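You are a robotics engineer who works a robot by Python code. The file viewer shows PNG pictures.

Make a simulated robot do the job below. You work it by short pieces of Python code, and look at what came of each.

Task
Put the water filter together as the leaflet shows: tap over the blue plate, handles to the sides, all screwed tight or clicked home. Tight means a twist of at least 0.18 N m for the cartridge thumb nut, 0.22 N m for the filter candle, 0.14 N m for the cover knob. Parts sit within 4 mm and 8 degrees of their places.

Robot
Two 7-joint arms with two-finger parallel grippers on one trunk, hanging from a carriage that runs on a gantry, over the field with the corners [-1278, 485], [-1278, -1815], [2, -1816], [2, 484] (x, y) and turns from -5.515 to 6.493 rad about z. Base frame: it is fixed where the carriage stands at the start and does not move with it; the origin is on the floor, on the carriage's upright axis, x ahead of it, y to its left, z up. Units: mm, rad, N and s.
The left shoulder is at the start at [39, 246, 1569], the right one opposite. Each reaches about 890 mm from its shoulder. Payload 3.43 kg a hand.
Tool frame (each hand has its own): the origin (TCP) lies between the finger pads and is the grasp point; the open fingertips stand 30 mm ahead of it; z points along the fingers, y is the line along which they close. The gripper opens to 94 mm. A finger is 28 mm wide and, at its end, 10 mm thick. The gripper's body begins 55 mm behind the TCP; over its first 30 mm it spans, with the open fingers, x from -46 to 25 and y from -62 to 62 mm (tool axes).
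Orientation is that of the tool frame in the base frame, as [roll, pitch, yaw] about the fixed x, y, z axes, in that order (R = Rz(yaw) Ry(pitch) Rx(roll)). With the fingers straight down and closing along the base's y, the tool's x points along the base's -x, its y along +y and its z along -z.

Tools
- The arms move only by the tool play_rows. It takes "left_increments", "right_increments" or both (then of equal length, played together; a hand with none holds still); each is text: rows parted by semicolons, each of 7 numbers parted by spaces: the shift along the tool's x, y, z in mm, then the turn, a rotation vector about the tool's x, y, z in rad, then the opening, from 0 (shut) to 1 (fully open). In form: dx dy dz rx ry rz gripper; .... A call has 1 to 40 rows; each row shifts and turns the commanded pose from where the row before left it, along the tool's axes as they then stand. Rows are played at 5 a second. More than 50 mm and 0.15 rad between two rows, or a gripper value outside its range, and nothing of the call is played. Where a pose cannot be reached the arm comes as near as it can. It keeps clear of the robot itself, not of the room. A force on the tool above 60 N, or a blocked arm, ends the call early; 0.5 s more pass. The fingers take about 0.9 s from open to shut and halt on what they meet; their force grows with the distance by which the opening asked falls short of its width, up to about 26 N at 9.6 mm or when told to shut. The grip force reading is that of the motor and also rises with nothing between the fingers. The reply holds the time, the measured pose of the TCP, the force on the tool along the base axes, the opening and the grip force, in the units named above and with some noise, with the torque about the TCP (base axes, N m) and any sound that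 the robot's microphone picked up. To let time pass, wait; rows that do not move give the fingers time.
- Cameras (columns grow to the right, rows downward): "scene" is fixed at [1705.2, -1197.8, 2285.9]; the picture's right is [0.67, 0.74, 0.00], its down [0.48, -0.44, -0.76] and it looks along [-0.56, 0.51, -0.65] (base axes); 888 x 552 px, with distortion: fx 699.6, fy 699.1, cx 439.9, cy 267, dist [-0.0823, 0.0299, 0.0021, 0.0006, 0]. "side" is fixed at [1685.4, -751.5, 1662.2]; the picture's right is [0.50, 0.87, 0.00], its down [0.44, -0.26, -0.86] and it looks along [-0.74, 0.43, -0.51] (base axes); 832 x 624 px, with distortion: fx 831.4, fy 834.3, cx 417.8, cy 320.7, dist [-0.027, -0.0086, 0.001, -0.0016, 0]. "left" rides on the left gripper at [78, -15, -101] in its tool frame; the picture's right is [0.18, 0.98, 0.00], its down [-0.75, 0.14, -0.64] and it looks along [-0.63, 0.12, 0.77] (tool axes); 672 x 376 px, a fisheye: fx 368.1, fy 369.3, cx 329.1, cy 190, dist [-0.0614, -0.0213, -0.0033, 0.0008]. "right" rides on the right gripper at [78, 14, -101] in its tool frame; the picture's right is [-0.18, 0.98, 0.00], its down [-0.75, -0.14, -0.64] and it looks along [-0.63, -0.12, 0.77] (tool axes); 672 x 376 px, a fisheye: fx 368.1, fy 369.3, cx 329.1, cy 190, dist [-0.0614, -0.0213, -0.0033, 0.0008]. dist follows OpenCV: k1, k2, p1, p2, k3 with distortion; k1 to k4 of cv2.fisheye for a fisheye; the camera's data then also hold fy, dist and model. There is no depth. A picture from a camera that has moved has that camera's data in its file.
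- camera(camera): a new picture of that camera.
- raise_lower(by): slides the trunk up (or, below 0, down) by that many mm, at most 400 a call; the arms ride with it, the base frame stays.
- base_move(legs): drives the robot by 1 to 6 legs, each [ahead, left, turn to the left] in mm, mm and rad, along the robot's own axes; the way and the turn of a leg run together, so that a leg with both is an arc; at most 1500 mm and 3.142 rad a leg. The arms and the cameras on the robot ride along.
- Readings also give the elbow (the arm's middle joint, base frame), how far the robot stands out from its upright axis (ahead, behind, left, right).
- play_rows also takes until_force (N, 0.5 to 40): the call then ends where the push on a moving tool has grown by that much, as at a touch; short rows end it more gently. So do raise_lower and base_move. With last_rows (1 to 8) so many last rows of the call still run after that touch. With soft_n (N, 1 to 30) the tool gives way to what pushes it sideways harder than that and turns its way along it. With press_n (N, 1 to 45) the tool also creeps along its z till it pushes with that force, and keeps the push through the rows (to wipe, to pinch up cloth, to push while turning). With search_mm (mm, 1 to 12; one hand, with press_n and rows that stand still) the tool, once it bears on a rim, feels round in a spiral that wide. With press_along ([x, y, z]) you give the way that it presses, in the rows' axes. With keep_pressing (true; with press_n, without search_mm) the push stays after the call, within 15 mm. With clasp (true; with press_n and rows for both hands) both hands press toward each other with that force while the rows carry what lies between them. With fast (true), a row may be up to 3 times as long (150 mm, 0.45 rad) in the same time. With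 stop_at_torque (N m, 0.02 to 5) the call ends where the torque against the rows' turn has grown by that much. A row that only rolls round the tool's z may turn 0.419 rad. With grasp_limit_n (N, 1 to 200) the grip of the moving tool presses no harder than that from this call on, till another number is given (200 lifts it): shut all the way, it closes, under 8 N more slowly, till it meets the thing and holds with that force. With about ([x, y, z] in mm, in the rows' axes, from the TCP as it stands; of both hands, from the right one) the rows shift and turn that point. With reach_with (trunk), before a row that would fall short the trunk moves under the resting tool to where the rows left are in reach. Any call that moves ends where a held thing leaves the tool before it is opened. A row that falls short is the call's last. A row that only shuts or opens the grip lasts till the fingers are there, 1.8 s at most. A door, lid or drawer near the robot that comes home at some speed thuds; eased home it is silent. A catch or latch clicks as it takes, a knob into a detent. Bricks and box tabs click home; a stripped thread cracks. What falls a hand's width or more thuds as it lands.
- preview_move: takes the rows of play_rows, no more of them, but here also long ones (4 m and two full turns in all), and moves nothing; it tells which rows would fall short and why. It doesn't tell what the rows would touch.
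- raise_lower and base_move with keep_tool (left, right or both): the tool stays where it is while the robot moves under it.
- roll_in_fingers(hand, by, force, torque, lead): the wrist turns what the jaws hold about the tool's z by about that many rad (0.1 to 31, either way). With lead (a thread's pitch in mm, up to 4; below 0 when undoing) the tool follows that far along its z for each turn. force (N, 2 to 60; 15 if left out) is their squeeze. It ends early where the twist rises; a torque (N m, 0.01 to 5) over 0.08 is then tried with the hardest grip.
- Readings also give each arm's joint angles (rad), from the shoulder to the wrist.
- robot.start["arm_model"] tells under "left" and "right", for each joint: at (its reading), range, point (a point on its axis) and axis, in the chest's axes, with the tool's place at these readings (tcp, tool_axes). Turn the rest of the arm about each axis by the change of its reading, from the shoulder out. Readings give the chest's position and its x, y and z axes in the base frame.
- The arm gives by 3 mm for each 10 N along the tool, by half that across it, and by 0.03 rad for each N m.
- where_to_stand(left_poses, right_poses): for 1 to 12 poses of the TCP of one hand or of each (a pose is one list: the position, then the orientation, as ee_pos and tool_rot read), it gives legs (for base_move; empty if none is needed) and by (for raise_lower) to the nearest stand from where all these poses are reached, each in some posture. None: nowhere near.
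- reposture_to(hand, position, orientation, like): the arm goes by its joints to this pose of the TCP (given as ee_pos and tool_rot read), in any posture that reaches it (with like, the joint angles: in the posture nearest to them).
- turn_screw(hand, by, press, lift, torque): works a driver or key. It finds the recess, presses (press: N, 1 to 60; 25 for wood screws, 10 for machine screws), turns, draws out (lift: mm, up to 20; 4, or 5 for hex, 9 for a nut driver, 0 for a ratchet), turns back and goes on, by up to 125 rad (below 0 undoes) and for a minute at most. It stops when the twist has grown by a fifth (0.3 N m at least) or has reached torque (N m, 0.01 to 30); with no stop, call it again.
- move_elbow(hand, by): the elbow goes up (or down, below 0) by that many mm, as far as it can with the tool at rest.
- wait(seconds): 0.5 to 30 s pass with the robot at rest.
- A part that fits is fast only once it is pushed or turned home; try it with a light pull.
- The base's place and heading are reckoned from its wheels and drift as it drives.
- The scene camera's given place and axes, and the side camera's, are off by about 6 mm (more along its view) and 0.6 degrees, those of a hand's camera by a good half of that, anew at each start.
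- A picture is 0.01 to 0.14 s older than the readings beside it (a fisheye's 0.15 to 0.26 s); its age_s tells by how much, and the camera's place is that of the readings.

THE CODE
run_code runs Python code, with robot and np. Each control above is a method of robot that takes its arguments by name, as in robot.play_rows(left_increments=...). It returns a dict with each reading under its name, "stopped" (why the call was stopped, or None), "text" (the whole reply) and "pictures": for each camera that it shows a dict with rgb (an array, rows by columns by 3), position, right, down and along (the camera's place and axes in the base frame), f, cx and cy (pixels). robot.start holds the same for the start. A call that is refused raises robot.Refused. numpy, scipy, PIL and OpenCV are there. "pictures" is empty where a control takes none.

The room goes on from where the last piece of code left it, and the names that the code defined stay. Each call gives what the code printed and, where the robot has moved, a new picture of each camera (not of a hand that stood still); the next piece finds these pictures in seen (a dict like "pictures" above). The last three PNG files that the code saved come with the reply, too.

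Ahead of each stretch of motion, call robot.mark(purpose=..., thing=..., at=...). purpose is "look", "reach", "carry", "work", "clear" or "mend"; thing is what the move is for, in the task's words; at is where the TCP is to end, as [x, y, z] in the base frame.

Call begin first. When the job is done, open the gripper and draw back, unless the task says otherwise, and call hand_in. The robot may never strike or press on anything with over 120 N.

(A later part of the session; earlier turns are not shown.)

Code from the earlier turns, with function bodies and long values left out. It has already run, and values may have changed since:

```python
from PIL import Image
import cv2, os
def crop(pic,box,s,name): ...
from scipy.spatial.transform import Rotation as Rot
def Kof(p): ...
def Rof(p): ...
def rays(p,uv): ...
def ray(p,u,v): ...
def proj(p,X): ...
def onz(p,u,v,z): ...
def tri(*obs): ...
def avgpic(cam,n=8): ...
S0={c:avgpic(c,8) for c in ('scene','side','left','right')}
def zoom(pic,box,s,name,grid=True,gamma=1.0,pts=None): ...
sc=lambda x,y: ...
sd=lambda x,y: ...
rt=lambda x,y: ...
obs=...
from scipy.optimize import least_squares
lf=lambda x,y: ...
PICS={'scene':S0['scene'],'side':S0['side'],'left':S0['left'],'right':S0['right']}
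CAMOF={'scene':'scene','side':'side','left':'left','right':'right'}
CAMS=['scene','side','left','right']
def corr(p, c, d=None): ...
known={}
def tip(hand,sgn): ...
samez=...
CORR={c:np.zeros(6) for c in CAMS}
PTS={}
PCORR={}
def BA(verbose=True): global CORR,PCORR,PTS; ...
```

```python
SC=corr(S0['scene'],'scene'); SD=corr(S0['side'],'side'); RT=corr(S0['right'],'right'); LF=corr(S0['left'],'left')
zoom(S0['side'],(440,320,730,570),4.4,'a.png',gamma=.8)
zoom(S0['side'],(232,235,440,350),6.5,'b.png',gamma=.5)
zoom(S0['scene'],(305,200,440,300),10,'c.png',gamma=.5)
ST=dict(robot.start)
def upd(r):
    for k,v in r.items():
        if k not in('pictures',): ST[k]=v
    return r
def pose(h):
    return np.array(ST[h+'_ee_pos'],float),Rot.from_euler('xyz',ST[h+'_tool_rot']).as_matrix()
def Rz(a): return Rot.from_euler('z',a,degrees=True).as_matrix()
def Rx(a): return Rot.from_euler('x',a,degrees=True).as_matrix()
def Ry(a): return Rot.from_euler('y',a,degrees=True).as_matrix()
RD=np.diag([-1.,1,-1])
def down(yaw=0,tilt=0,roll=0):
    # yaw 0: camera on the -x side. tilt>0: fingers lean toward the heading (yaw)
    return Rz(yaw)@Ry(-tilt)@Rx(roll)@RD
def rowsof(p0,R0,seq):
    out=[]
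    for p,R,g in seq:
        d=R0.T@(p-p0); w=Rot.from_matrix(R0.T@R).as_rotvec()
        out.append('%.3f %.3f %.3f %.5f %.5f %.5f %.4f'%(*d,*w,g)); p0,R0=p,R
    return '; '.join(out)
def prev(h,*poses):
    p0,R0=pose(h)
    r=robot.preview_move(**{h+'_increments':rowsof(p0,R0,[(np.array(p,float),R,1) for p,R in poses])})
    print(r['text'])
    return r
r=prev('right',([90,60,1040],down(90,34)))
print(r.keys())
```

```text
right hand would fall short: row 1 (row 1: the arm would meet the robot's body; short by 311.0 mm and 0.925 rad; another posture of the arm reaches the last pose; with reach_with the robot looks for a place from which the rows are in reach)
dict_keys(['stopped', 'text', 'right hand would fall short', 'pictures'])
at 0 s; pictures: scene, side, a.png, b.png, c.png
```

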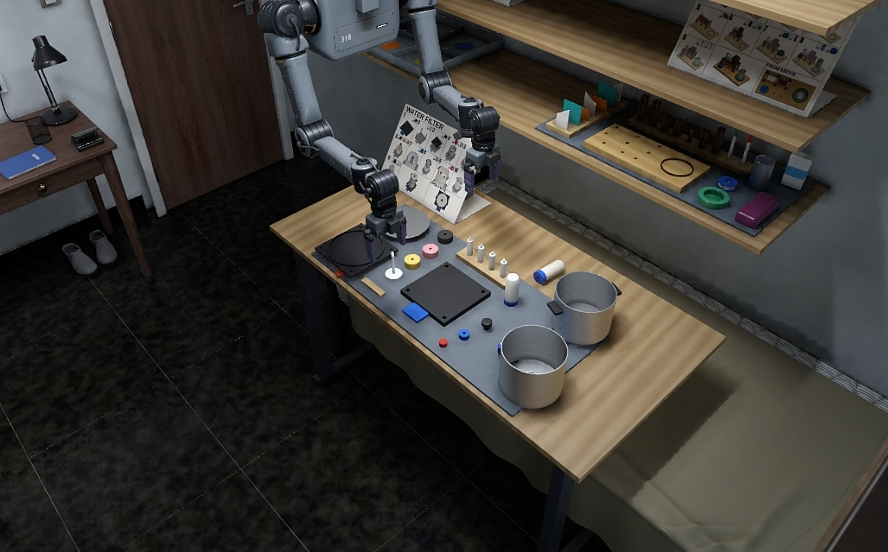

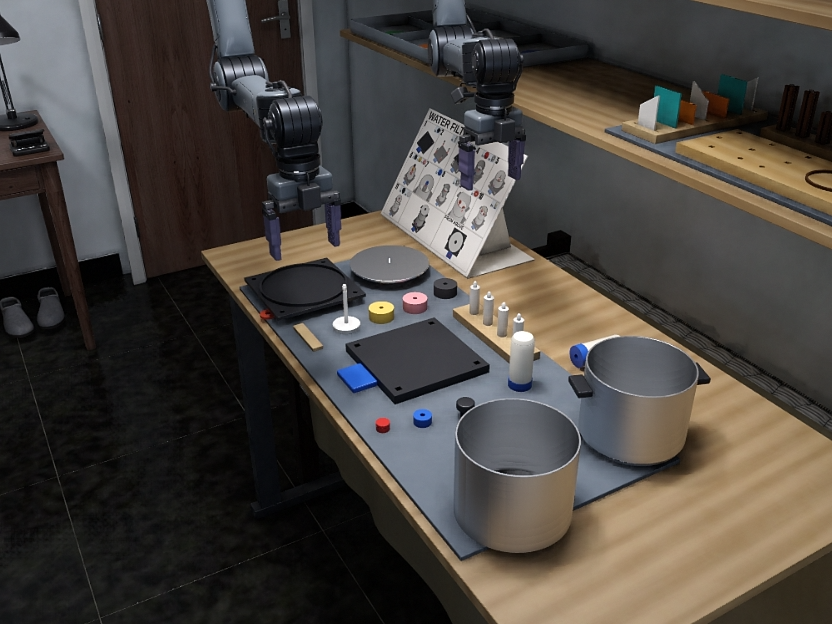

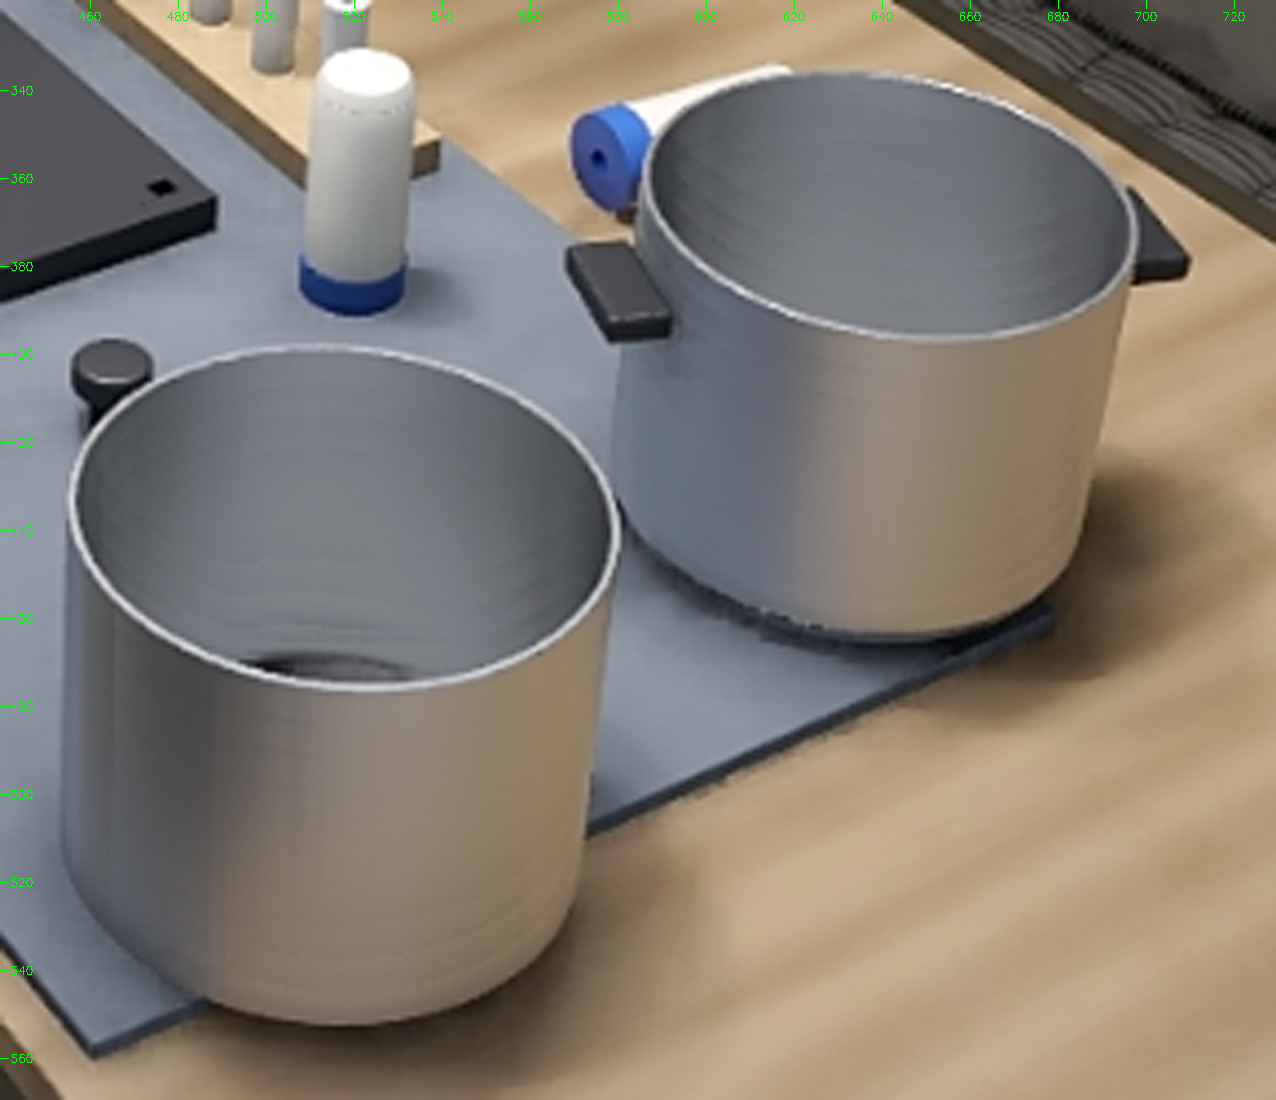

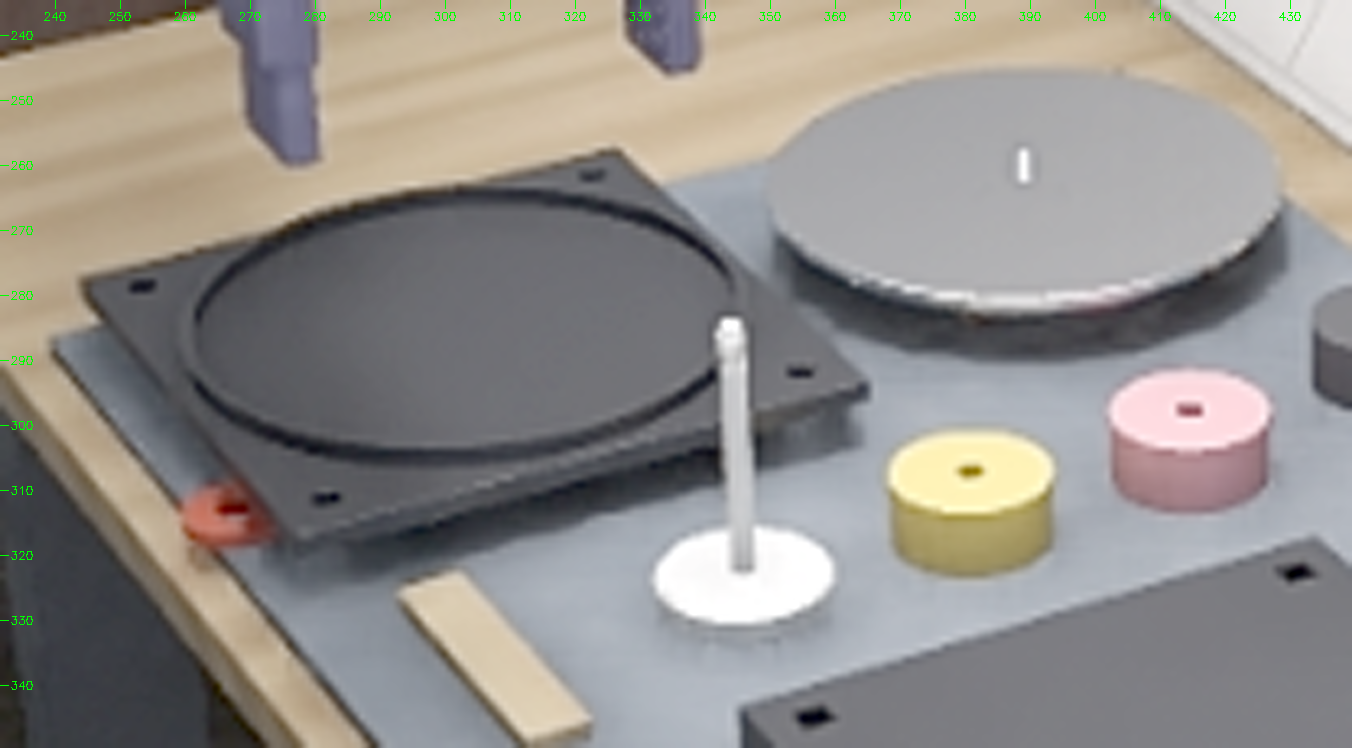

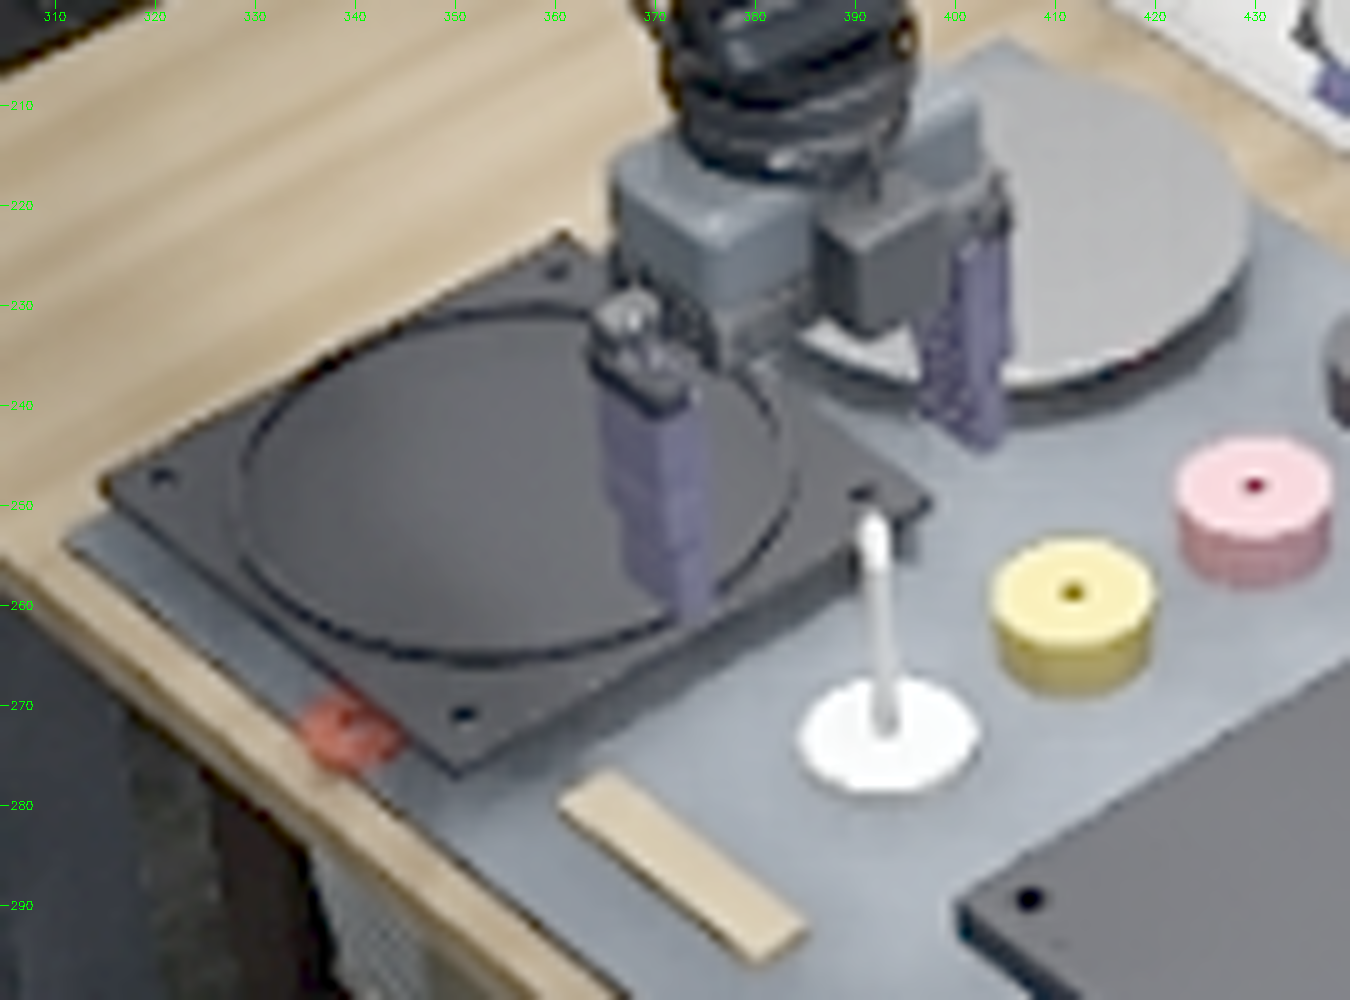

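```python
def fitcircle(obsl,x0,fix=None):
    # obsl: list of (pic,[uv...]); horizontal circle cx,cy,z,r
    def res(x):
        r=[]
        for p,uv in obsl:
            d=rays(p,uv);o=p['position'];X=o+d*((x[2]-o[2])/d[:,2])[:,None]
            r+=list(np.hypot(X[:,0]-x[0],X[:,1]-x[1])-x[3])
        if fix:
            for i,v in fix.items(): r.append((x[i]-v)*100)
        return np.array(r)
    s=least_squares(res,x0); return s.x,np.sqrt((s.fun**2).mean())
f=lambda L:[(440+x/4.4-.5,320+y/4.4-.5) for x,y in L]
g=lambda L:[sc(x,y) for x,y in L]
print('lower',fitcircle([(SD,f([(72,500),(120,399),(320,347),(500,392),(618,540),(540,652),(370,688),(180,637)])),(SC,g([(805,635),(850,562),(930,541),(1020,565),(1071,645),(1030,712),(945,735),(850,705)]))],[900,-180,930,90]))
print('upper',fitcircle([(SD,f([(646,190),(700,108),(840,72),(1020,107),(1135,235),(1070,320),(950,339),(750,293)])),(SC,g([(1022,400),(1060,344),(1135,328),(1220,352),(1266,415),(1230,473),(1150,490),(1060,460)]))],[900,100,930,90]))
for n,uv in dict(h1=(567,247),h2=(627,241),h3=(670,315),h4=(610,322),h5=(1188,256),h6=(1131,188)).items(): print(n,onz(SD,*f([uv])[0],910))
print('handle',tri((SD,*f([(610,322)])[0]),(SC,*sc(1027,492))),tri((SD,*f([(1188,256)])[0]),(SC,*sc(1285,408))))
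print('washer',tri((SD,232+232/6.5-.5,235+508/6.5-.5),(SC,305+35.2-.5,200+71.6-.5)))
print('strip',tri((SD,232+398/6.5-.5,235+593/6.5-.5),(SC,305+55.9-.5,200+80-.5)),tri((SD,*sd(372,463)),(SC,305+80.6-.5,200+92.5-.5)))
print('rod foot',tri((SD,232+743/6.5-.5,235+570/6.5-.5),(SC,305+88.6-.5,200+73-.5)))
print('mat corner',tri((SD,*f([(93,1052)])[0]),(SC,*sc(850,903))),tri((SD,232+50/6.5-.5,235+340/6.5-.5),(SC,305+6.3-.5,200+54.3-.5)))
print('table corners',tri((SD,202,251),(SC,270.5,226.5)), onz(SC,724,337,780),onz(SC,579,478,780))
print('cover',fitcircle([(SD,[(232+x/6.5-.5,235+y/6.5-.5) for x,y in [(767,185),(860,93),(1020,67),(1190,95),(1283,190),(1180,278),(1020,300),(850,268)]]),(SC,[(305+x/10-.5,200+y/10-.5) for x,y in [(1250,215),(1200,125),(1100,75),(1180,335),(1030,382),(880,368)]])],[190,50,800,90]))
AM=robot.start['arm_model']
def fk(h,q,chest=None,CA=None,allp=False):
    m=AM[h]; R=np.eye(3); t=np.zeros(3); pts=[]
    for i in range(7):
        a=np.array(m['axis'][i]);a=a/np.linalg.norm(a); p=np.array(m['point'][i])
        pts.append(R@p+t)
        Ri=Rot.from_rotvec(a*(q[i]-m['at'][i])).as_matrix()
        t=R@(p-Ri@p)+t; R=R@Ri
    if chest is None: chest=np.array(ST['chest position'])
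    if CA is None: CA=np.array(ST['chest axes']).T
    P_=CA@(R@np.array(m['tcp'])+t)+chest; Rt=CA@R@np.array(m['tool_axes']).T
    if allp: return P_,Rt,np.array([CA@x+chest for x in pts])
    return P_,Rt
def ik(h,p,R,q0=None,chest=None,CA=None,w=2.0):
    rg=np.array(AM[h]['range'])
    if q0 is None: q0=np.array(ST[h+'_joint angles'])
    q0=np.clip(q0,rg[:,0]+1e-3,rg[:,1]-1e-3)
    def res(q):
        P_,Rt=fk(h,q,chest,CA)
        return np.r_[P_-p,300*Rot.from_matrix(Rt@R.T).as_rotvec(),w*(q-q0)*.3,w*((q-rg.mean(1))/(rg[:,1]-rg[:,0])*2)**5]
    s=least_squares(res,q0,bounds=(rg[:,0],rg[:,1]))
    return s.x,np.linalg.norm(s.fun[:6])
print(fk('left',ST['left_joint angles'],allp=True))
```

```text
lower (array([ 961. , -172.6,  931. ,   86.1]), np.float64(1.4008467296993983))
upper (array([914.1, 103.8, 929.1,  86.3]), np.float64(1.3474343382376792))
h1 [858.9   1.9 910. ]
h2 [866.8  23.3 910. ]
h3 [910.5   6.9 910. ]
h4 [903.2 -14.3 910. ]
h5 [976.3 194.5 910. ]
h6 [933.8 209.7 910. ]
handle (array([902.5, -11.7, 910.1]), array([2., 2.])) (array([970.3, 202.4, 903.7]), array([0., 0.]))
washer (array([ 231.9, -277.5,  791.2]), array([0.9, 0.9]))
strip (array([ 311.5, -253.6,  793.2]), array([0.2, 0.2])) (array([ 411.7, -233.1,  794.8]), array([0.3, 0.3]))
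rod foot (array([ 361.3, -158.4,  798.8]), array([0.1, 0.1]))
mat corner (array([1003.6, -288.7,  789.4]), array([1.3, 1.3])) (array([  87. , -290. ,  785.6]), array([1.6, 1.6]))
table corners (array([-145.6, -303.5,  778.1]), array([2., 2.])) [1236.4  392.8  780. ] [1241.1 -300.6  780. ]
cover (array([195.7,  30.4, 815.2,  90.1]), np.float64(1.4550228653439004))
(array([ 508.1,   77.5, 1132.3]), array([[-1., -0.,  0.],
       [-0.,  1.,  0.],
       [-0.,  0., -1.]]), array([[  38.2,  172.9, 1568.7],
       [  38.2,  245.9, 1568.7],
       [  70.2,  235.2, 1472.9],
       [ 172.7,  199.9, 1259.6],
       [ 436.2,  100.4, 1302.2],
       [ 508.1,   77.5, 1322.3],
       [ 508.1,   77.5, 1267.3]]))
at 0 s; pictures: none, as the robot has not moved
```

```python
# hand camera mount in tool frame
MOUNT={}
for h in('left','right'):
    p0,R0=pose(h); c=S0[h]
    MOUNT[h]=(np.array([78,-15 if h=='left' else 14,-101.]),Rof(c)@R0)
    print(R0.T@(c['position']-p0),np.round(MOUNT[h][1],3).tolist())
def vcam(h,p,R):
    q=dict(S0[h]); q['position']=p+R@MOUNT[h][0]; q['right'],q['down'],q['along']=MOUNT[h][1]@R.T
    return corr(q,h)
MASK={}
for h,poly in dict(right=[(0,376),(0,290),(105,280),(160,175),(200,125),(232,130),(228,272),(485,238),(452,160),(452,80),(515,115),(590,205),(600,290),(672,290),(672,376)],left=[(0,376),(0,230),(100,225),(168,120),(205,88),(226,90),(215,200),(200,232),(440,262),(425,170),(443,127),(465,132),(545,260),(672,280),(672,376)]).items():
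    m=np.zeros((376,672),np.uint8); cv2.fillPoly(m,[np.array(poly)],1)
    yy,xx=np.mgrid[:376,:672]; m[np.hypot(xx-329,yy-190)>345]=1
    MASK[h]=m
L0=np.array([-134,185,778.]);LU=np.array([418,0,0.]);LV=np.array([0,143,262.])
G=np.array([L0+LU*a+LV*b for a in np.linspace(.04,.96,12) for b in np.linspace(.3,.9,7)]+[L0+LU*a+LV*b for a in (.05,.12,.2) for b in (.06,.15,.22)])
def score(h,p,R):
    c=vcam(h,p,R); uv=proj(c,G); u=np.round(uv).astype(int)
    ok=(u[:,0]>2)&(u[:,0]<670)&(u[:,1]>2)&(u[:,1]<374)
    ok[ok]=MASK[h][u[ok,1],u[ok,0]]==0
    a=proj(c,G+[1,0,0])-uv; b=proj(c,G+LV/298.5)-uv
    res=np.sqrt(np.abs(a[:,0]*b[:,1]-a[:,1]*b[:,0]))
    return ok.mean(),res.mean(),res.min()
out=[]
for h in('right',):
  for yaw in (75,90,105):
    for tilt in (10,20,30,40):
        for x in (60,120,180):
            for y in (-20,20,60,100):
                for z in (980,1020,1060,1100):
                    out.append((*score(h,np.array([x,y,z]),down(yaw,tilt)),h,yaw,tilt,x,y,z))
out.sort(key=lambda o:-(o[0]**3*o[1]))
for o in out[:14]: print(np.round(o[:3],2).tolist(),o[3:])
```

```text
[  78.3  -14.3 -100.5] [[0.186, 0.983, 0.001], [-0.753, 0.143, -0.642], [-0.631, 0.118, 0.767]]
[  78.3   15.4 -102.6] [[-0.185, 0.983, 0.001], [-0.754, -0.141, -0.641], [-0.63, -0.119, 0.767]]
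[0.86, 0.91, 0.68] ('right', 105, 20, 60, 100, 1100)
[0.89, 0.8, 0.68] ('right', 105, 30, 60, 20, 1100)
[0.86, 0.84, 0.73] ('right', 105, 40, 60, 20, 1060)
[0.86, 0.84, 0.73] ('right', 105, 30, 60, 20, 1060)
[0.85, 0.86, 0.69] ('right', 105, 30, 60, 60, 1100)
[0.86, 0.81, 0.68] ('right', 105, 40, 60, 20, 1100)
[0.82, 0.94, 0.78] ('right', 105, 40, 60, 60, 1020)
[0.83, 0.9, 0.74] ('right', 105, 30, 60, 60, 1060)
[0.81, 0.97, 0.75] ('right', 105, 30, 60, 100, 1060)
[0.84, 0.86, 0.72] ('right', 105, 40, 60, 20, 1020)
[0.81, 0.96, 0.61] ('right', 90, 40, 180, 100, 1020)
[0.84, 0.85, 0.68] ('right', 105, 20, 60, 60, 1100)
[0.82, 0.92, 0.69] ('right', 105, 30, 60, 100, 1100)
[0.87, 0.76, 0.67] ('right', 105, 40, 60, -20, 1100)
at 0 s; pictures: none, as the robot has not moved
```

```python
for p,yaw,t in [((180,60,1020),100,40),((180,40,1000),110,40),((220,40,1000),115,40),((120,20,1000),105,40),((100,20,1020),105,30)]:
    print(p,yaw,t,np.round(score('right',np.array(p),down(yaw,t)),2).tolist())
    prev('right',(p,down(yaw,t)))
    q,e=ik('right',np.array(p),down(yaw,t)); print(np.round(q,2).tolist(),round(e,1),fk('right',q,allp=True)[2][[3,5]])
for p,yaw,t in [((180,60,1020),100,40),((220,40,1000),115,40),((120,20,1000),90,40)]:
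    print('L',p,yaw,t,np.round(score('left',np.array(p),down(yaw,t)),2).tolist())
    prev('left',(p,down(yaw,t)))
```

```text
(180, 60, 1020) 100 40 [0.76, 0.88, 0.62]
right hand would fall short: row 1 (row 1: the arm would meet the robot's body; short by 311.0 mm and 1.169 rad; another posture of the arm reaches the last pose; with reach_with the robot looks for a place from which the rows are in reach)
[-0.2, 0.26, -0.68, 1.78, -0.98, -0.75, -0.08] 0.0 [[  -2.6 -315.3 1238. ]
 [ 201.2  -60.3 1165.5]]
(180, 40, 1000) 110 40 [0.74, 0.85, 0.59]
right hand would fall short: row 1 (row 1: the arm would meet the robot's body; short by 307.0 mm and 1.292 rad; another posture of the arm reaches the last pose; with reach_with the robot looks for a place from which the rows are in reach)
[-0.01, 0.36, -0.84, 1.68, -1.04, -0.59, -0.04] 0.0 [[  55.7 -343.8 1243.1]
 [ 221.8  -74.8 1145.5]]
(220, 40, 1000) 115 40 [0.73, 0.8, 0.54]
right hand would fall short: row 1 (row 1: the arm would meet the robot's body; short by 290.0 mm and 1.344 rad; another posture of the arm reaches the last pose; with reach_with the robot looks for a place from which the rows are in reach)
[-0.24, -0.4, 0.16, 1.46, -1.47, -1.37, -0.77] 11.2 [[  -7.4 -118.7 1256.7]
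 [ 267.1  -65.1 1140.2]]
(120, 20, 1000) 105 40 [0.75, 0.85, 0.66]
right hand would fall short: row 1 (row 1: the arm would meet the robot's body; short by 323.0 mm and 1.222 rad; another posture of the arm reaches the last pose; with reach_with the robot looks for a place from which the rows are in reach)
[-0.32, 0.38, -0.68, 1.83, -0.93, -0.68, -0.21] 0.0 [[ -38.8 -353.4 1255. ]
 [ 151.6  -98.  1145.5]]
(100, 20, 1020) 105 30 [0.65, 0.86, 0.7]
right hand would fall short: row 1 (row 1: the arm would meet the robot's body; short by 259.0 mm and 0.942 rad; another posture of the arm reaches the last pose; with reach_with the robot looks for a place from which the rows are in reach)
[-0.4, 0.35, -0.71, 1.96, -0.87, -0.98, -0.22] 0.0 [[ -66.  -343.5 1259.6]
 [ 124.6  -71.8 1184.5]]
L (180, 60, 1020) 100 40 [0.75, 0.85, 0.6]
left hand would fall short: row 1 (row 1: joint 6 at its end (1 is at the shoulder); short by 120.0 mm and 0.646 rad; the last pose is in reach with the trunk moved by -150.0 mm; with reach_with the robot looks for a place from which the rows are in reach)
L (220, 40, 1000) 115 40 [0.82, 0.77, 0.52]
left hand would fall short: row 1 (row 1: joint 6 at its end (1 is at the shoulder); short by 112.0 mm and 0.733 rad; another posture of the arm reaches the last pose; with reach_with the robot looks for a place from which the rows are in reach)
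L (120, 20, 1000) 90 40 [0.74, 0.84, 0.65]
left hand would fall short: row 1 (row 1: joint 6 at its end (1 is at the shoulder); short by 116.0 mm and 0.471 rad; the last pose is in reach with the trunk moved by 50.0 mm; with reach_with the robot looks for a place from which the rows are in reach)
at 0 s; pictures: scene, side
```

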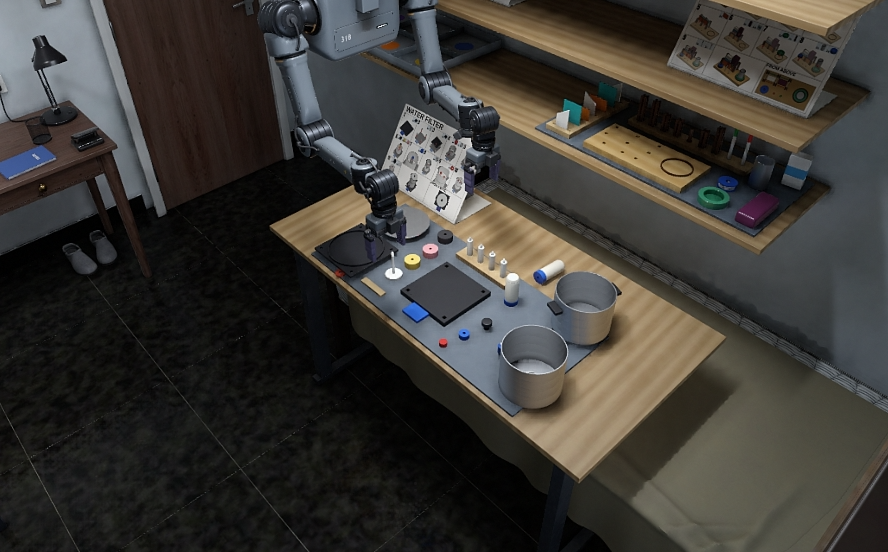

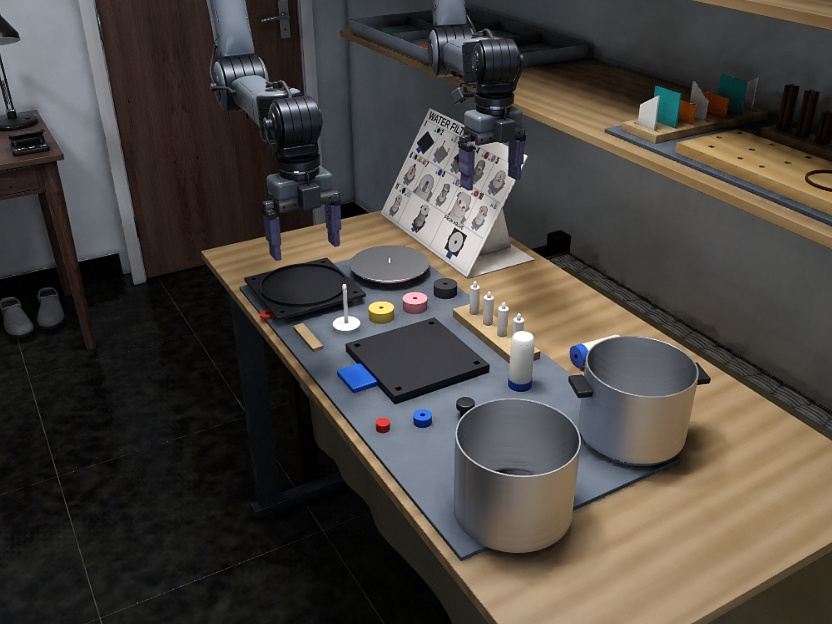

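```python
for W in [[((260,-300,1000),down(30,0)),((130,-200,1000),down(70,20)),((100,30,1020),down(100,40))],
          [((200,-330,1000),down(50,15)),((100,-200,1000),down(90,30)),((80,40,1020),down(100,40))],
          [((250,-380,1000),down(60,25)),((100,-250,1000),down(90,35)),((70,40,1020),down(100,40))]]:
    r=prev('right',*W)
print(np.round(score('right',np.array((70,40,1020)),down(100,40)),2).tolist())
```

```text
every row is in reach
right hand would fall short: row 1, 2, 3 (row 1: the arm would meet the robot's body; short by 127.0 mm and 0.367 rad; another posture of the arm reaches the last pose; with reach_with the robot looks for a place from which the rows are in reach)
right hand would fall short: row 1, 2, 3 (row 1: the arm would meet the robot's body; short by 144.0 mm and 0.559 rad; another posture of the arm reaches the last pose; with reach_with the robot looks for a place from which the rows are in reach)
[0.75, 0.9, 0.75]
at 0 s; pictures: scene, side
```

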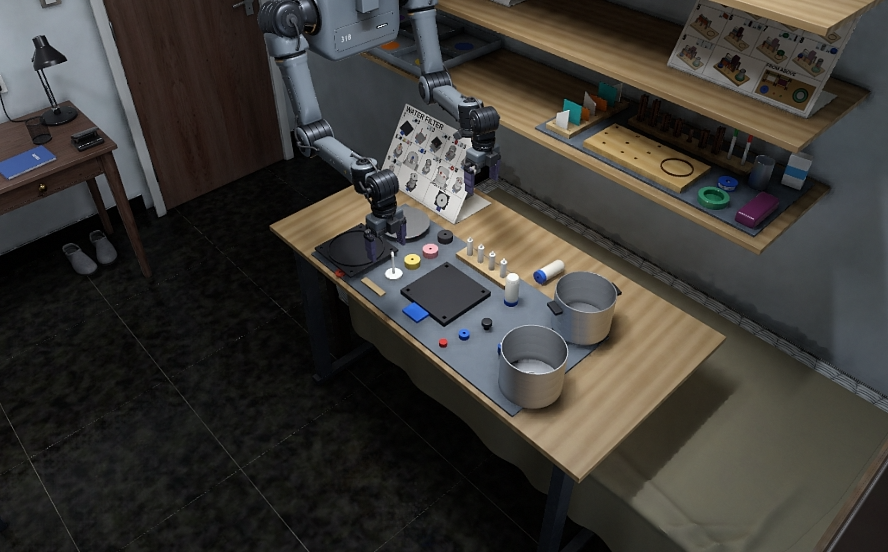

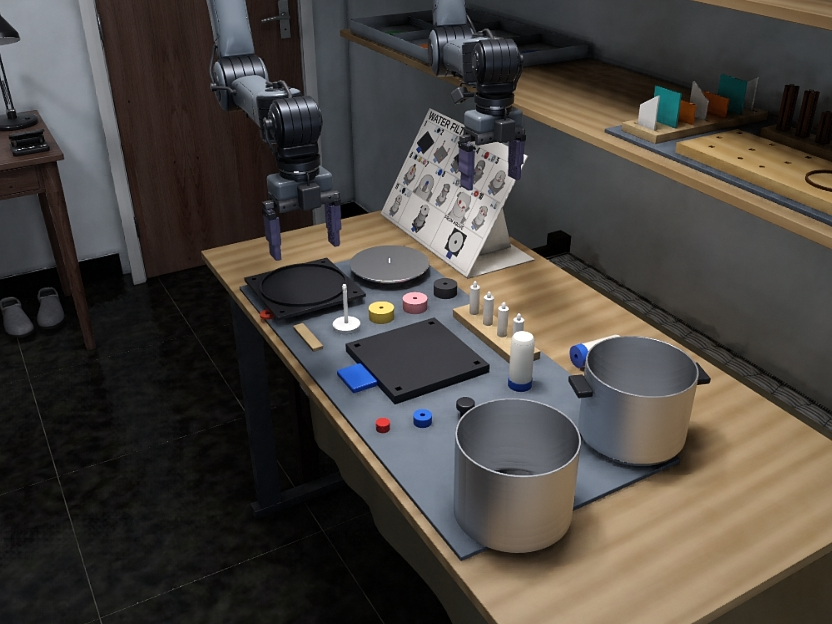

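```python
from scipy.spatial.transform import Slerp
from scipy.ndimage import gaussian_filter1d
GRIP={'left':1.0,'right':1.0}
def plan(p0,R0,g0,wps,step=40,astep=0.13,blend=0.6,ease=True,n=None):
    Ps=[np.array(p0,float)];Rs=[R0];Gs=[g0]
    for w in wps:
        Ps.append(np.array(w[0],float)); Rs.append(w[1] if len(w)>1 and w[1] is not None else Rs[-1]); Gs.append(w[2] if len(w)>2 and w[2] is not None else Gs[-1])
    s=[0]
    for i in range(1,len(Ps)):
        s.append(s[-1]+max(np.linalg.norm(Ps[i]-Ps[i-1])/step,Rot.from_matrix(Rs[i]@Rs[i-1].T).magnitude()/astep,1e-3))
    s=np.array(s);S=s[-1]
    if n is None: n=max(1,int(np.ceil(S+(1.5 if ease and S>1 else 0))))
    if ease and n>2:
        w=np.ones(n); w[0]=.55; w[-1]=.35
        if n>4: w[-2]=.75
    else: w=np.ones(n)
    u=np.cumsum(w)/w.sum()*S; u[-1]=S
    sl=Slerp(s,Rot.from_matrix(Rs)); Ps=np.array(Ps)
    def at(t): return np.array([np.interp(t,s,Ps[:,k]) for k in range(3)])
    seq=[]
    for t in u:
        b=min(blend,t,S-t)
        p=np.mean([at(x) for x in np.linspace(t-b,t+b,9)],0)
        seq.append((p,sl([min(t,S)]).as_matrix()[0],float(np.interp(t,s,Gs))))
    return seq
def show(r,hs=('left','right')):
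    print('t',r.get('time_s'),'stopped:',r['stopped'])
    for h in hs:
        if h+'_ee_pos' in r:
            R=Rot.from_euler('xyz',r[h+'_tool_rot']).as_matrix()
            e=Rot.from_matrix(R@RD.T).as_euler('ZYX',degrees=True)
            print(' ',h,r[h+'_ee_pos'],'yaw/tilt/roll',np.round(e*[1,-1,1],1),'F',r[h+'_contact_force'],'T',r[h+'_wrist_torque'],'open',r[h+'_opening'],'grip',r[h+'_finger_force'],'q',r[h+'_joint angles'])
    known_=('time_s','left_','right_','trunk travel','robot x','stands out','chest')
    for l in r['text'].split('\n'):
        if not l.startswith(known_): print('  >',l)
def move(h,wps,quiet=False,step=40,astep=.13,blend=.6,ease=True,n=None,hold=0,check=True,start=None,**kw):
    p0,R0=pose(h) if start is None else start
    seq=plan(p0,R0,GRIP[h],wps,step,astep,blend,ease,n)
    seq+= [seq[-1]]*hold
    rows=rowsof(p0,R0,seq)
    if check and len(seq)<=40:
        pr=robot.preview_move(**{h+'_increments':rows})
        if 'every row is in reach' not in pr['text']:
            print('NOT PLAYED:',pr['text']); raise RuntimeError('unreachable')
    r=upd(robot.play_rows(**{h+'_increments':rows},**kw)); GRIP[h]=seq[-1][2]
    if not quiet: show(r,(h,))
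    return r
def snap(name,cam,n=4):
    p=avgpic(cam,n); RAW[name]=p; CAMOF[name]=cam; return corr(p,cam)
RAW={}
robot.mark(purpose='look',thing='leaflet',at=[90,30,1020])
r=move('right',[((260,-300,1000),down(30,0))])
A1=snap('A1','right')
r=move('right',[((130,-200,1000),down(70,20)),((90,30,1020),down(100,40))])
A2=snap('A2','right',10)
zoom(A1,(0,0,672,376),2,'a.png',gamma=.7)
im=cv2.resize(A2['rgb'][::-1,::-1],None,fx=2.2,fy=2.2,interpolation=cv2.INTER_CUBIC); Image.fromarray(im).save('b.png')
```

```text
t 2.3 stopped: None
  right [259.4, -301.9, 1000.4] yaw/tilt/roll [30.   0.1 -0.1] F [0.7, 0.7, -0.7] T [-0.03, -0.01, -0.01] open 94.0 grip 0.0 q [-0.466, -0.11, 0.279, 1.96, -0.302, -1.477, -0.522]
  > right joints allow a turn about the tool's z of: [3.665, -4.363]
t 6.5 stopped: None
  right [91.2, 32.7, 1021.1] yaw/tilt/roll [100.   40.1   0.3] F [-0.5, 0.1, 0.5] T [0.02, -0.04, -0.02] open 94.0 grip 0.2 q [-0.67, 0.061, -0.328, 1.915, -0.995, -0.913, -0.55]
  > right joints allow a turn about the tool's z of: [0.698, -3.84]
at 6 s; pictures: scene, right, side, a.png, b.png
```

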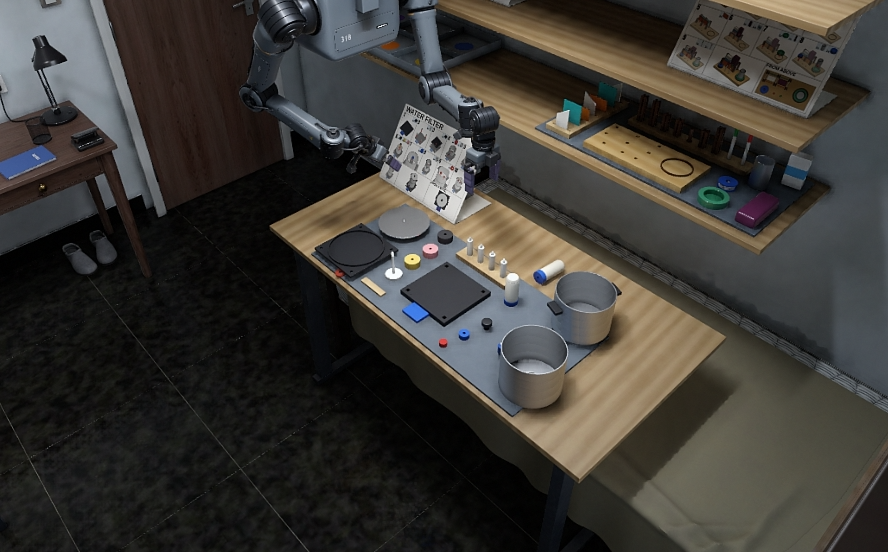

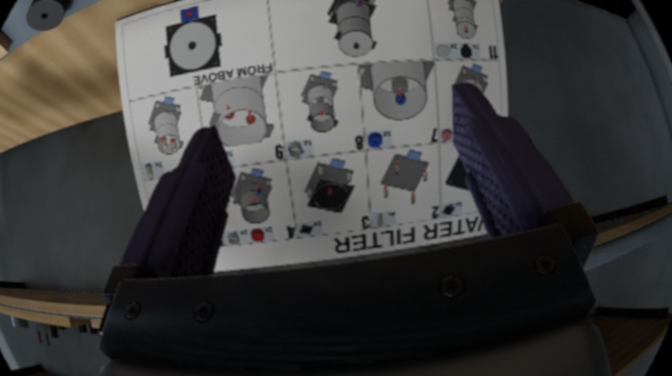

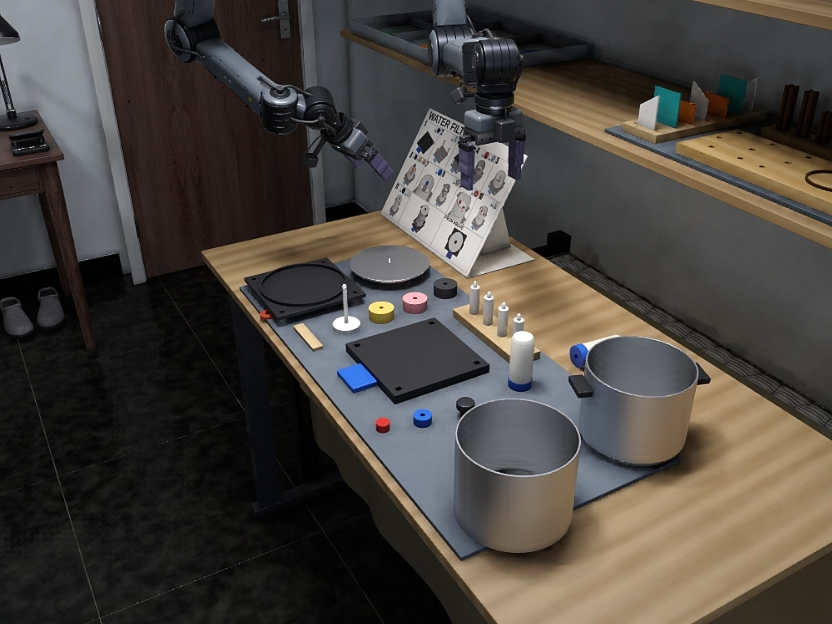

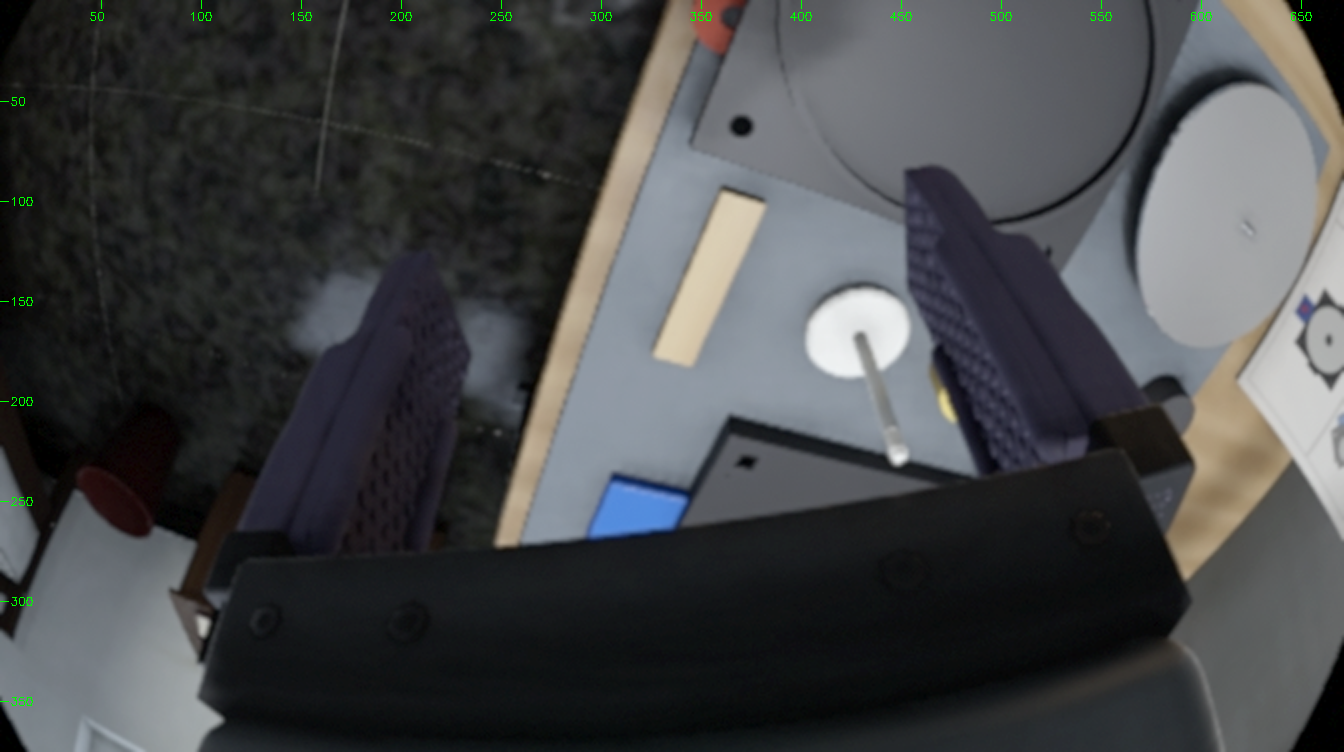

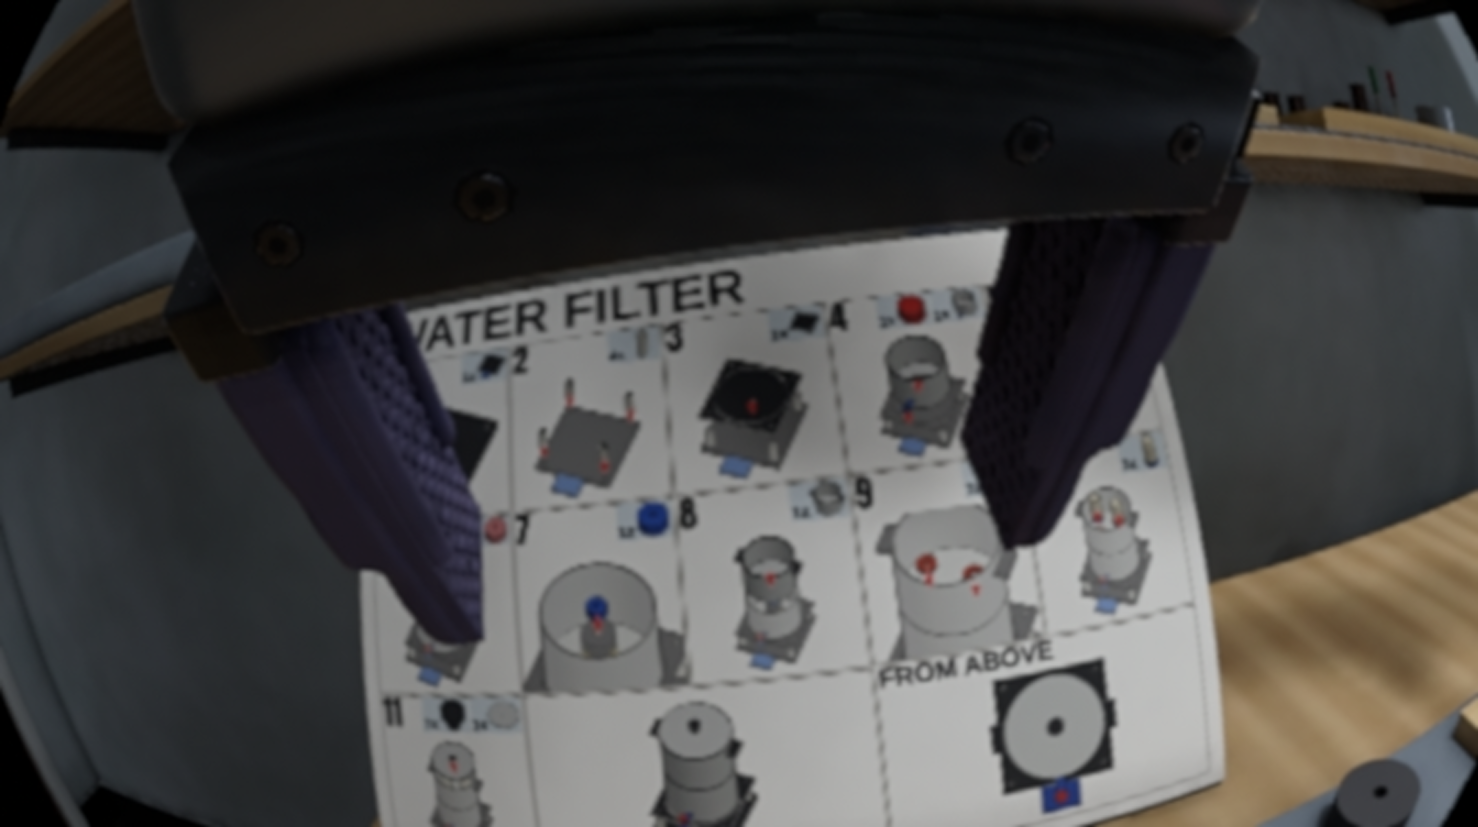

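```python
def rect(c,O,U,V,W,H,name=None,gamma=1.0,norm=False):
    a,b=np.meshgrid((np.arange(W)+.5)/W,1-(np.arange(H)+.5)/H)
    X=O+a[...,None]*U+b[...,None]*V
    uv=proj(c,X.reshape(-1,3)).reshape(H,W,2).astype(np.float32)
    im=cv2.remap(c['rgb'],uv[...,0],uv[...,1],cv2.INTER_CUBIC)
    if norm: im=np.clip(im.astype(float)*245/np.percentile(im,97),0,255).astype(np.uint8)
    if gamma!=1: im=(255*(im/255.)**gamma).astype(np.uint8)
    if name: Image.fromarray(im).save(name)
    return im
im=rect(A2,L0,LU,LV,1470,1040,norm=True)
im=cv2.addWeighted(im,2.2,cv2.GaussianBlur(im,(0,0),5),-1.2,0); Image.fromarray(im).save('a.png')
Gall=G.copy()
G=np.array([L0+LU*a+LV*b for a in np.linspace(.03,.2,4) for b in np.linspace(.35,.62,4)]+[L0+LU*a+LV*b for a in np.linspace(.6,.95,4) for b in np.linspace(.64,.9,4)])
N=np.cross(LU,LV);N/=np.linalg.norm(N)
out=[]
for yaw in (90,100,110):
    for tilt in (35,45,55):
        for x in (0,30,60,90):
            for y in (40,70,100,130,160):
                for z in (1000,1030,1060,1090):
                    p=np.array([x,y,z]);R=down(yaw,tilt)
                    cl=min((p+R@[0,s*55,30]-L0)@N for s in(-1,1))
                    if cl>60: out.append((*score('right',p,R),yaw,tilt,x,y,z,round(cl)))
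out.sort(key=lambda o:-(o[0]**4*o[1]))
for o in out[:10]: print(np.round(o[:3],2).tolist(),o[3:])
```

```text
[0.97, 1.11, 0.78] (110, 35, 0, 160, 1030, 100)
[0.97, 1.01, 0.77] (110, 35, 0, 130, 1060, 141)
[0.97, 0.99, 0.73] (110, 45, 0, 100, 1030, 151)
[0.97, 0.96, 0.74] (110, 35, 0, 100, 1060, 167)
[0.94, 1.08, 0.73] (110, 45, 0, 130, 1000, 110)
[0.97, 0.92, 0.74] (110, 35, 0, 100, 1090, 182)
[0.94, 1.05, 0.76] (110, 35, 0, 130, 1030, 127)
[0.97, 0.91, 0.71] (110, 45, 0, 70, 1060, 192)
[0.94, 1.02, 0.84] (110, 35, 30, 130, 1060, 141)
[0.94, 1.0, 0.71] (110, 45, 0, 100, 1000, 137)
at 6 s; pictures: a.png
```

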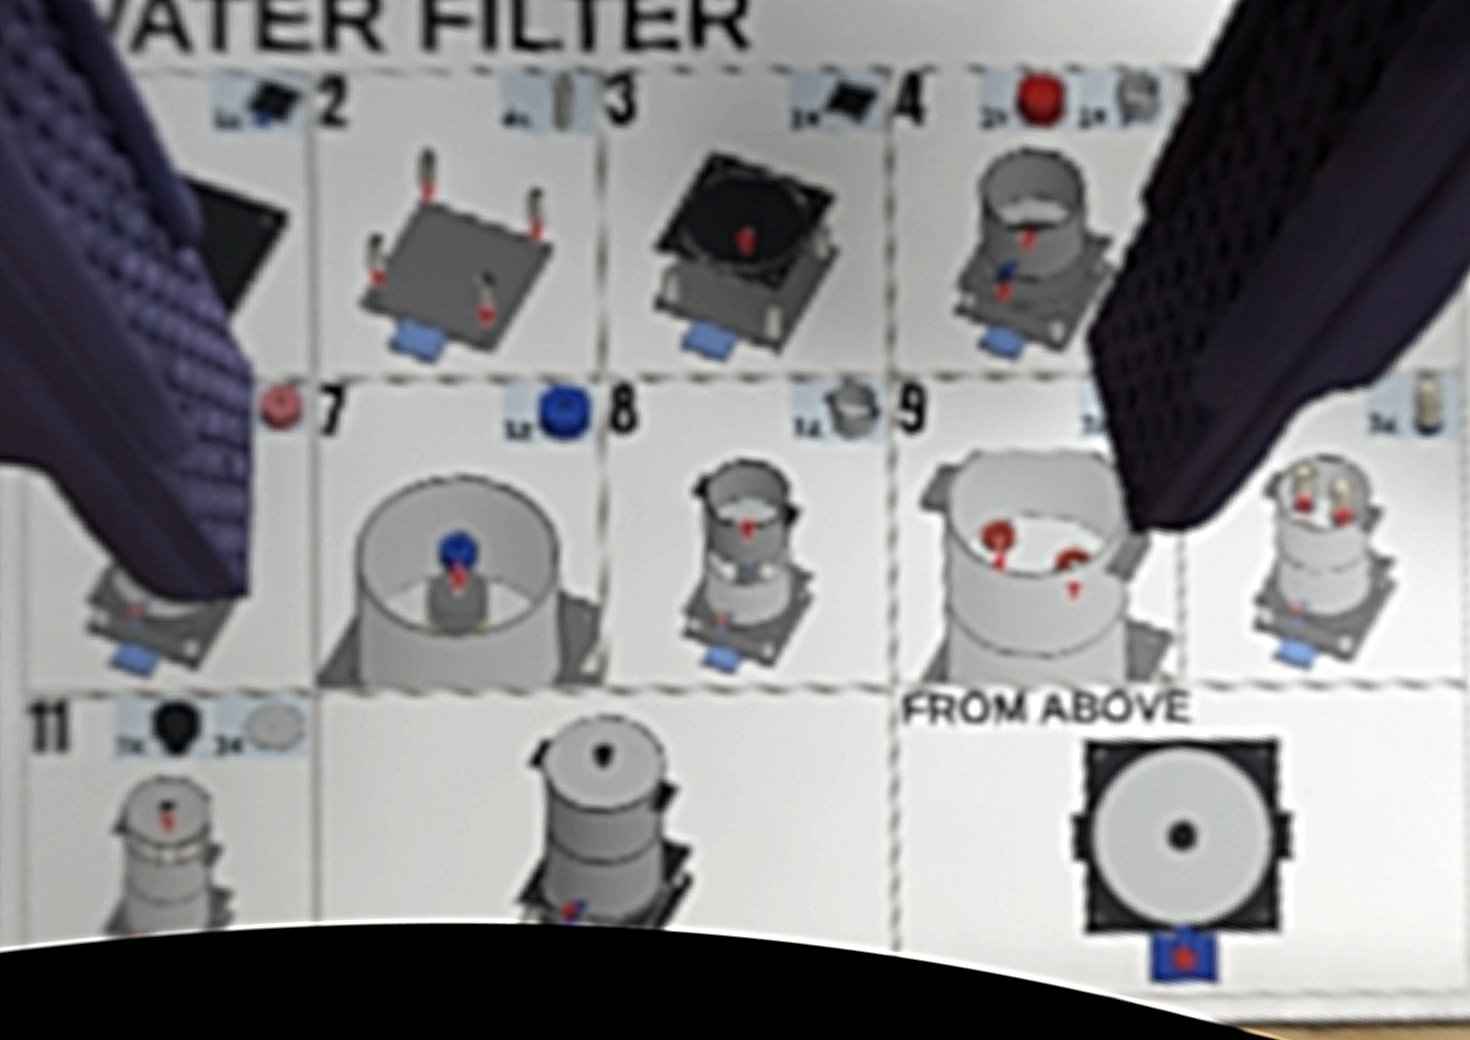

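```python
robot.mark(purpose='look',thing='leaflet',at=[0,155,1030])
r=move('right',[((0,155,1030),down(110,37))])
A3=snap('A3','right',12)
im=rect(A3,L0,LU,LV,1470,1040,norm=True)
im=cv2.addWeighted(im,2.2,cv2.GaussianBlur(im,(0,0),4),-1.2,0); Image.fromarray(im).save('a.png')
im=rect(A3,L0+LV*.3,LU*.43,LV*.36,1400,830,norm=True)
im=cv2.addWeighted(im,2.0,cv2.GaussianBlur(im,(0,0),7),-1.0,0); Image.fromarray(im).save('b.png')
```

```text
t 8.1 stopped: None
  right [-0.2, 154.8, 1028.2] yaw/tilt/roll [109.8  37.   -0.4] F [-0.2, 0.3, 0.8] T [0.01, 0.02, -0.01] open 94.0 grip 0.1 q [-0.63, 0.07, -0.89, 1.784, -0.283, -1.012, -0.908]
  > right joints allow a turn about the tool's z of: [0.698, -4.189]
at 8 s; pictures: scene, right, side, a.png, b.png
```

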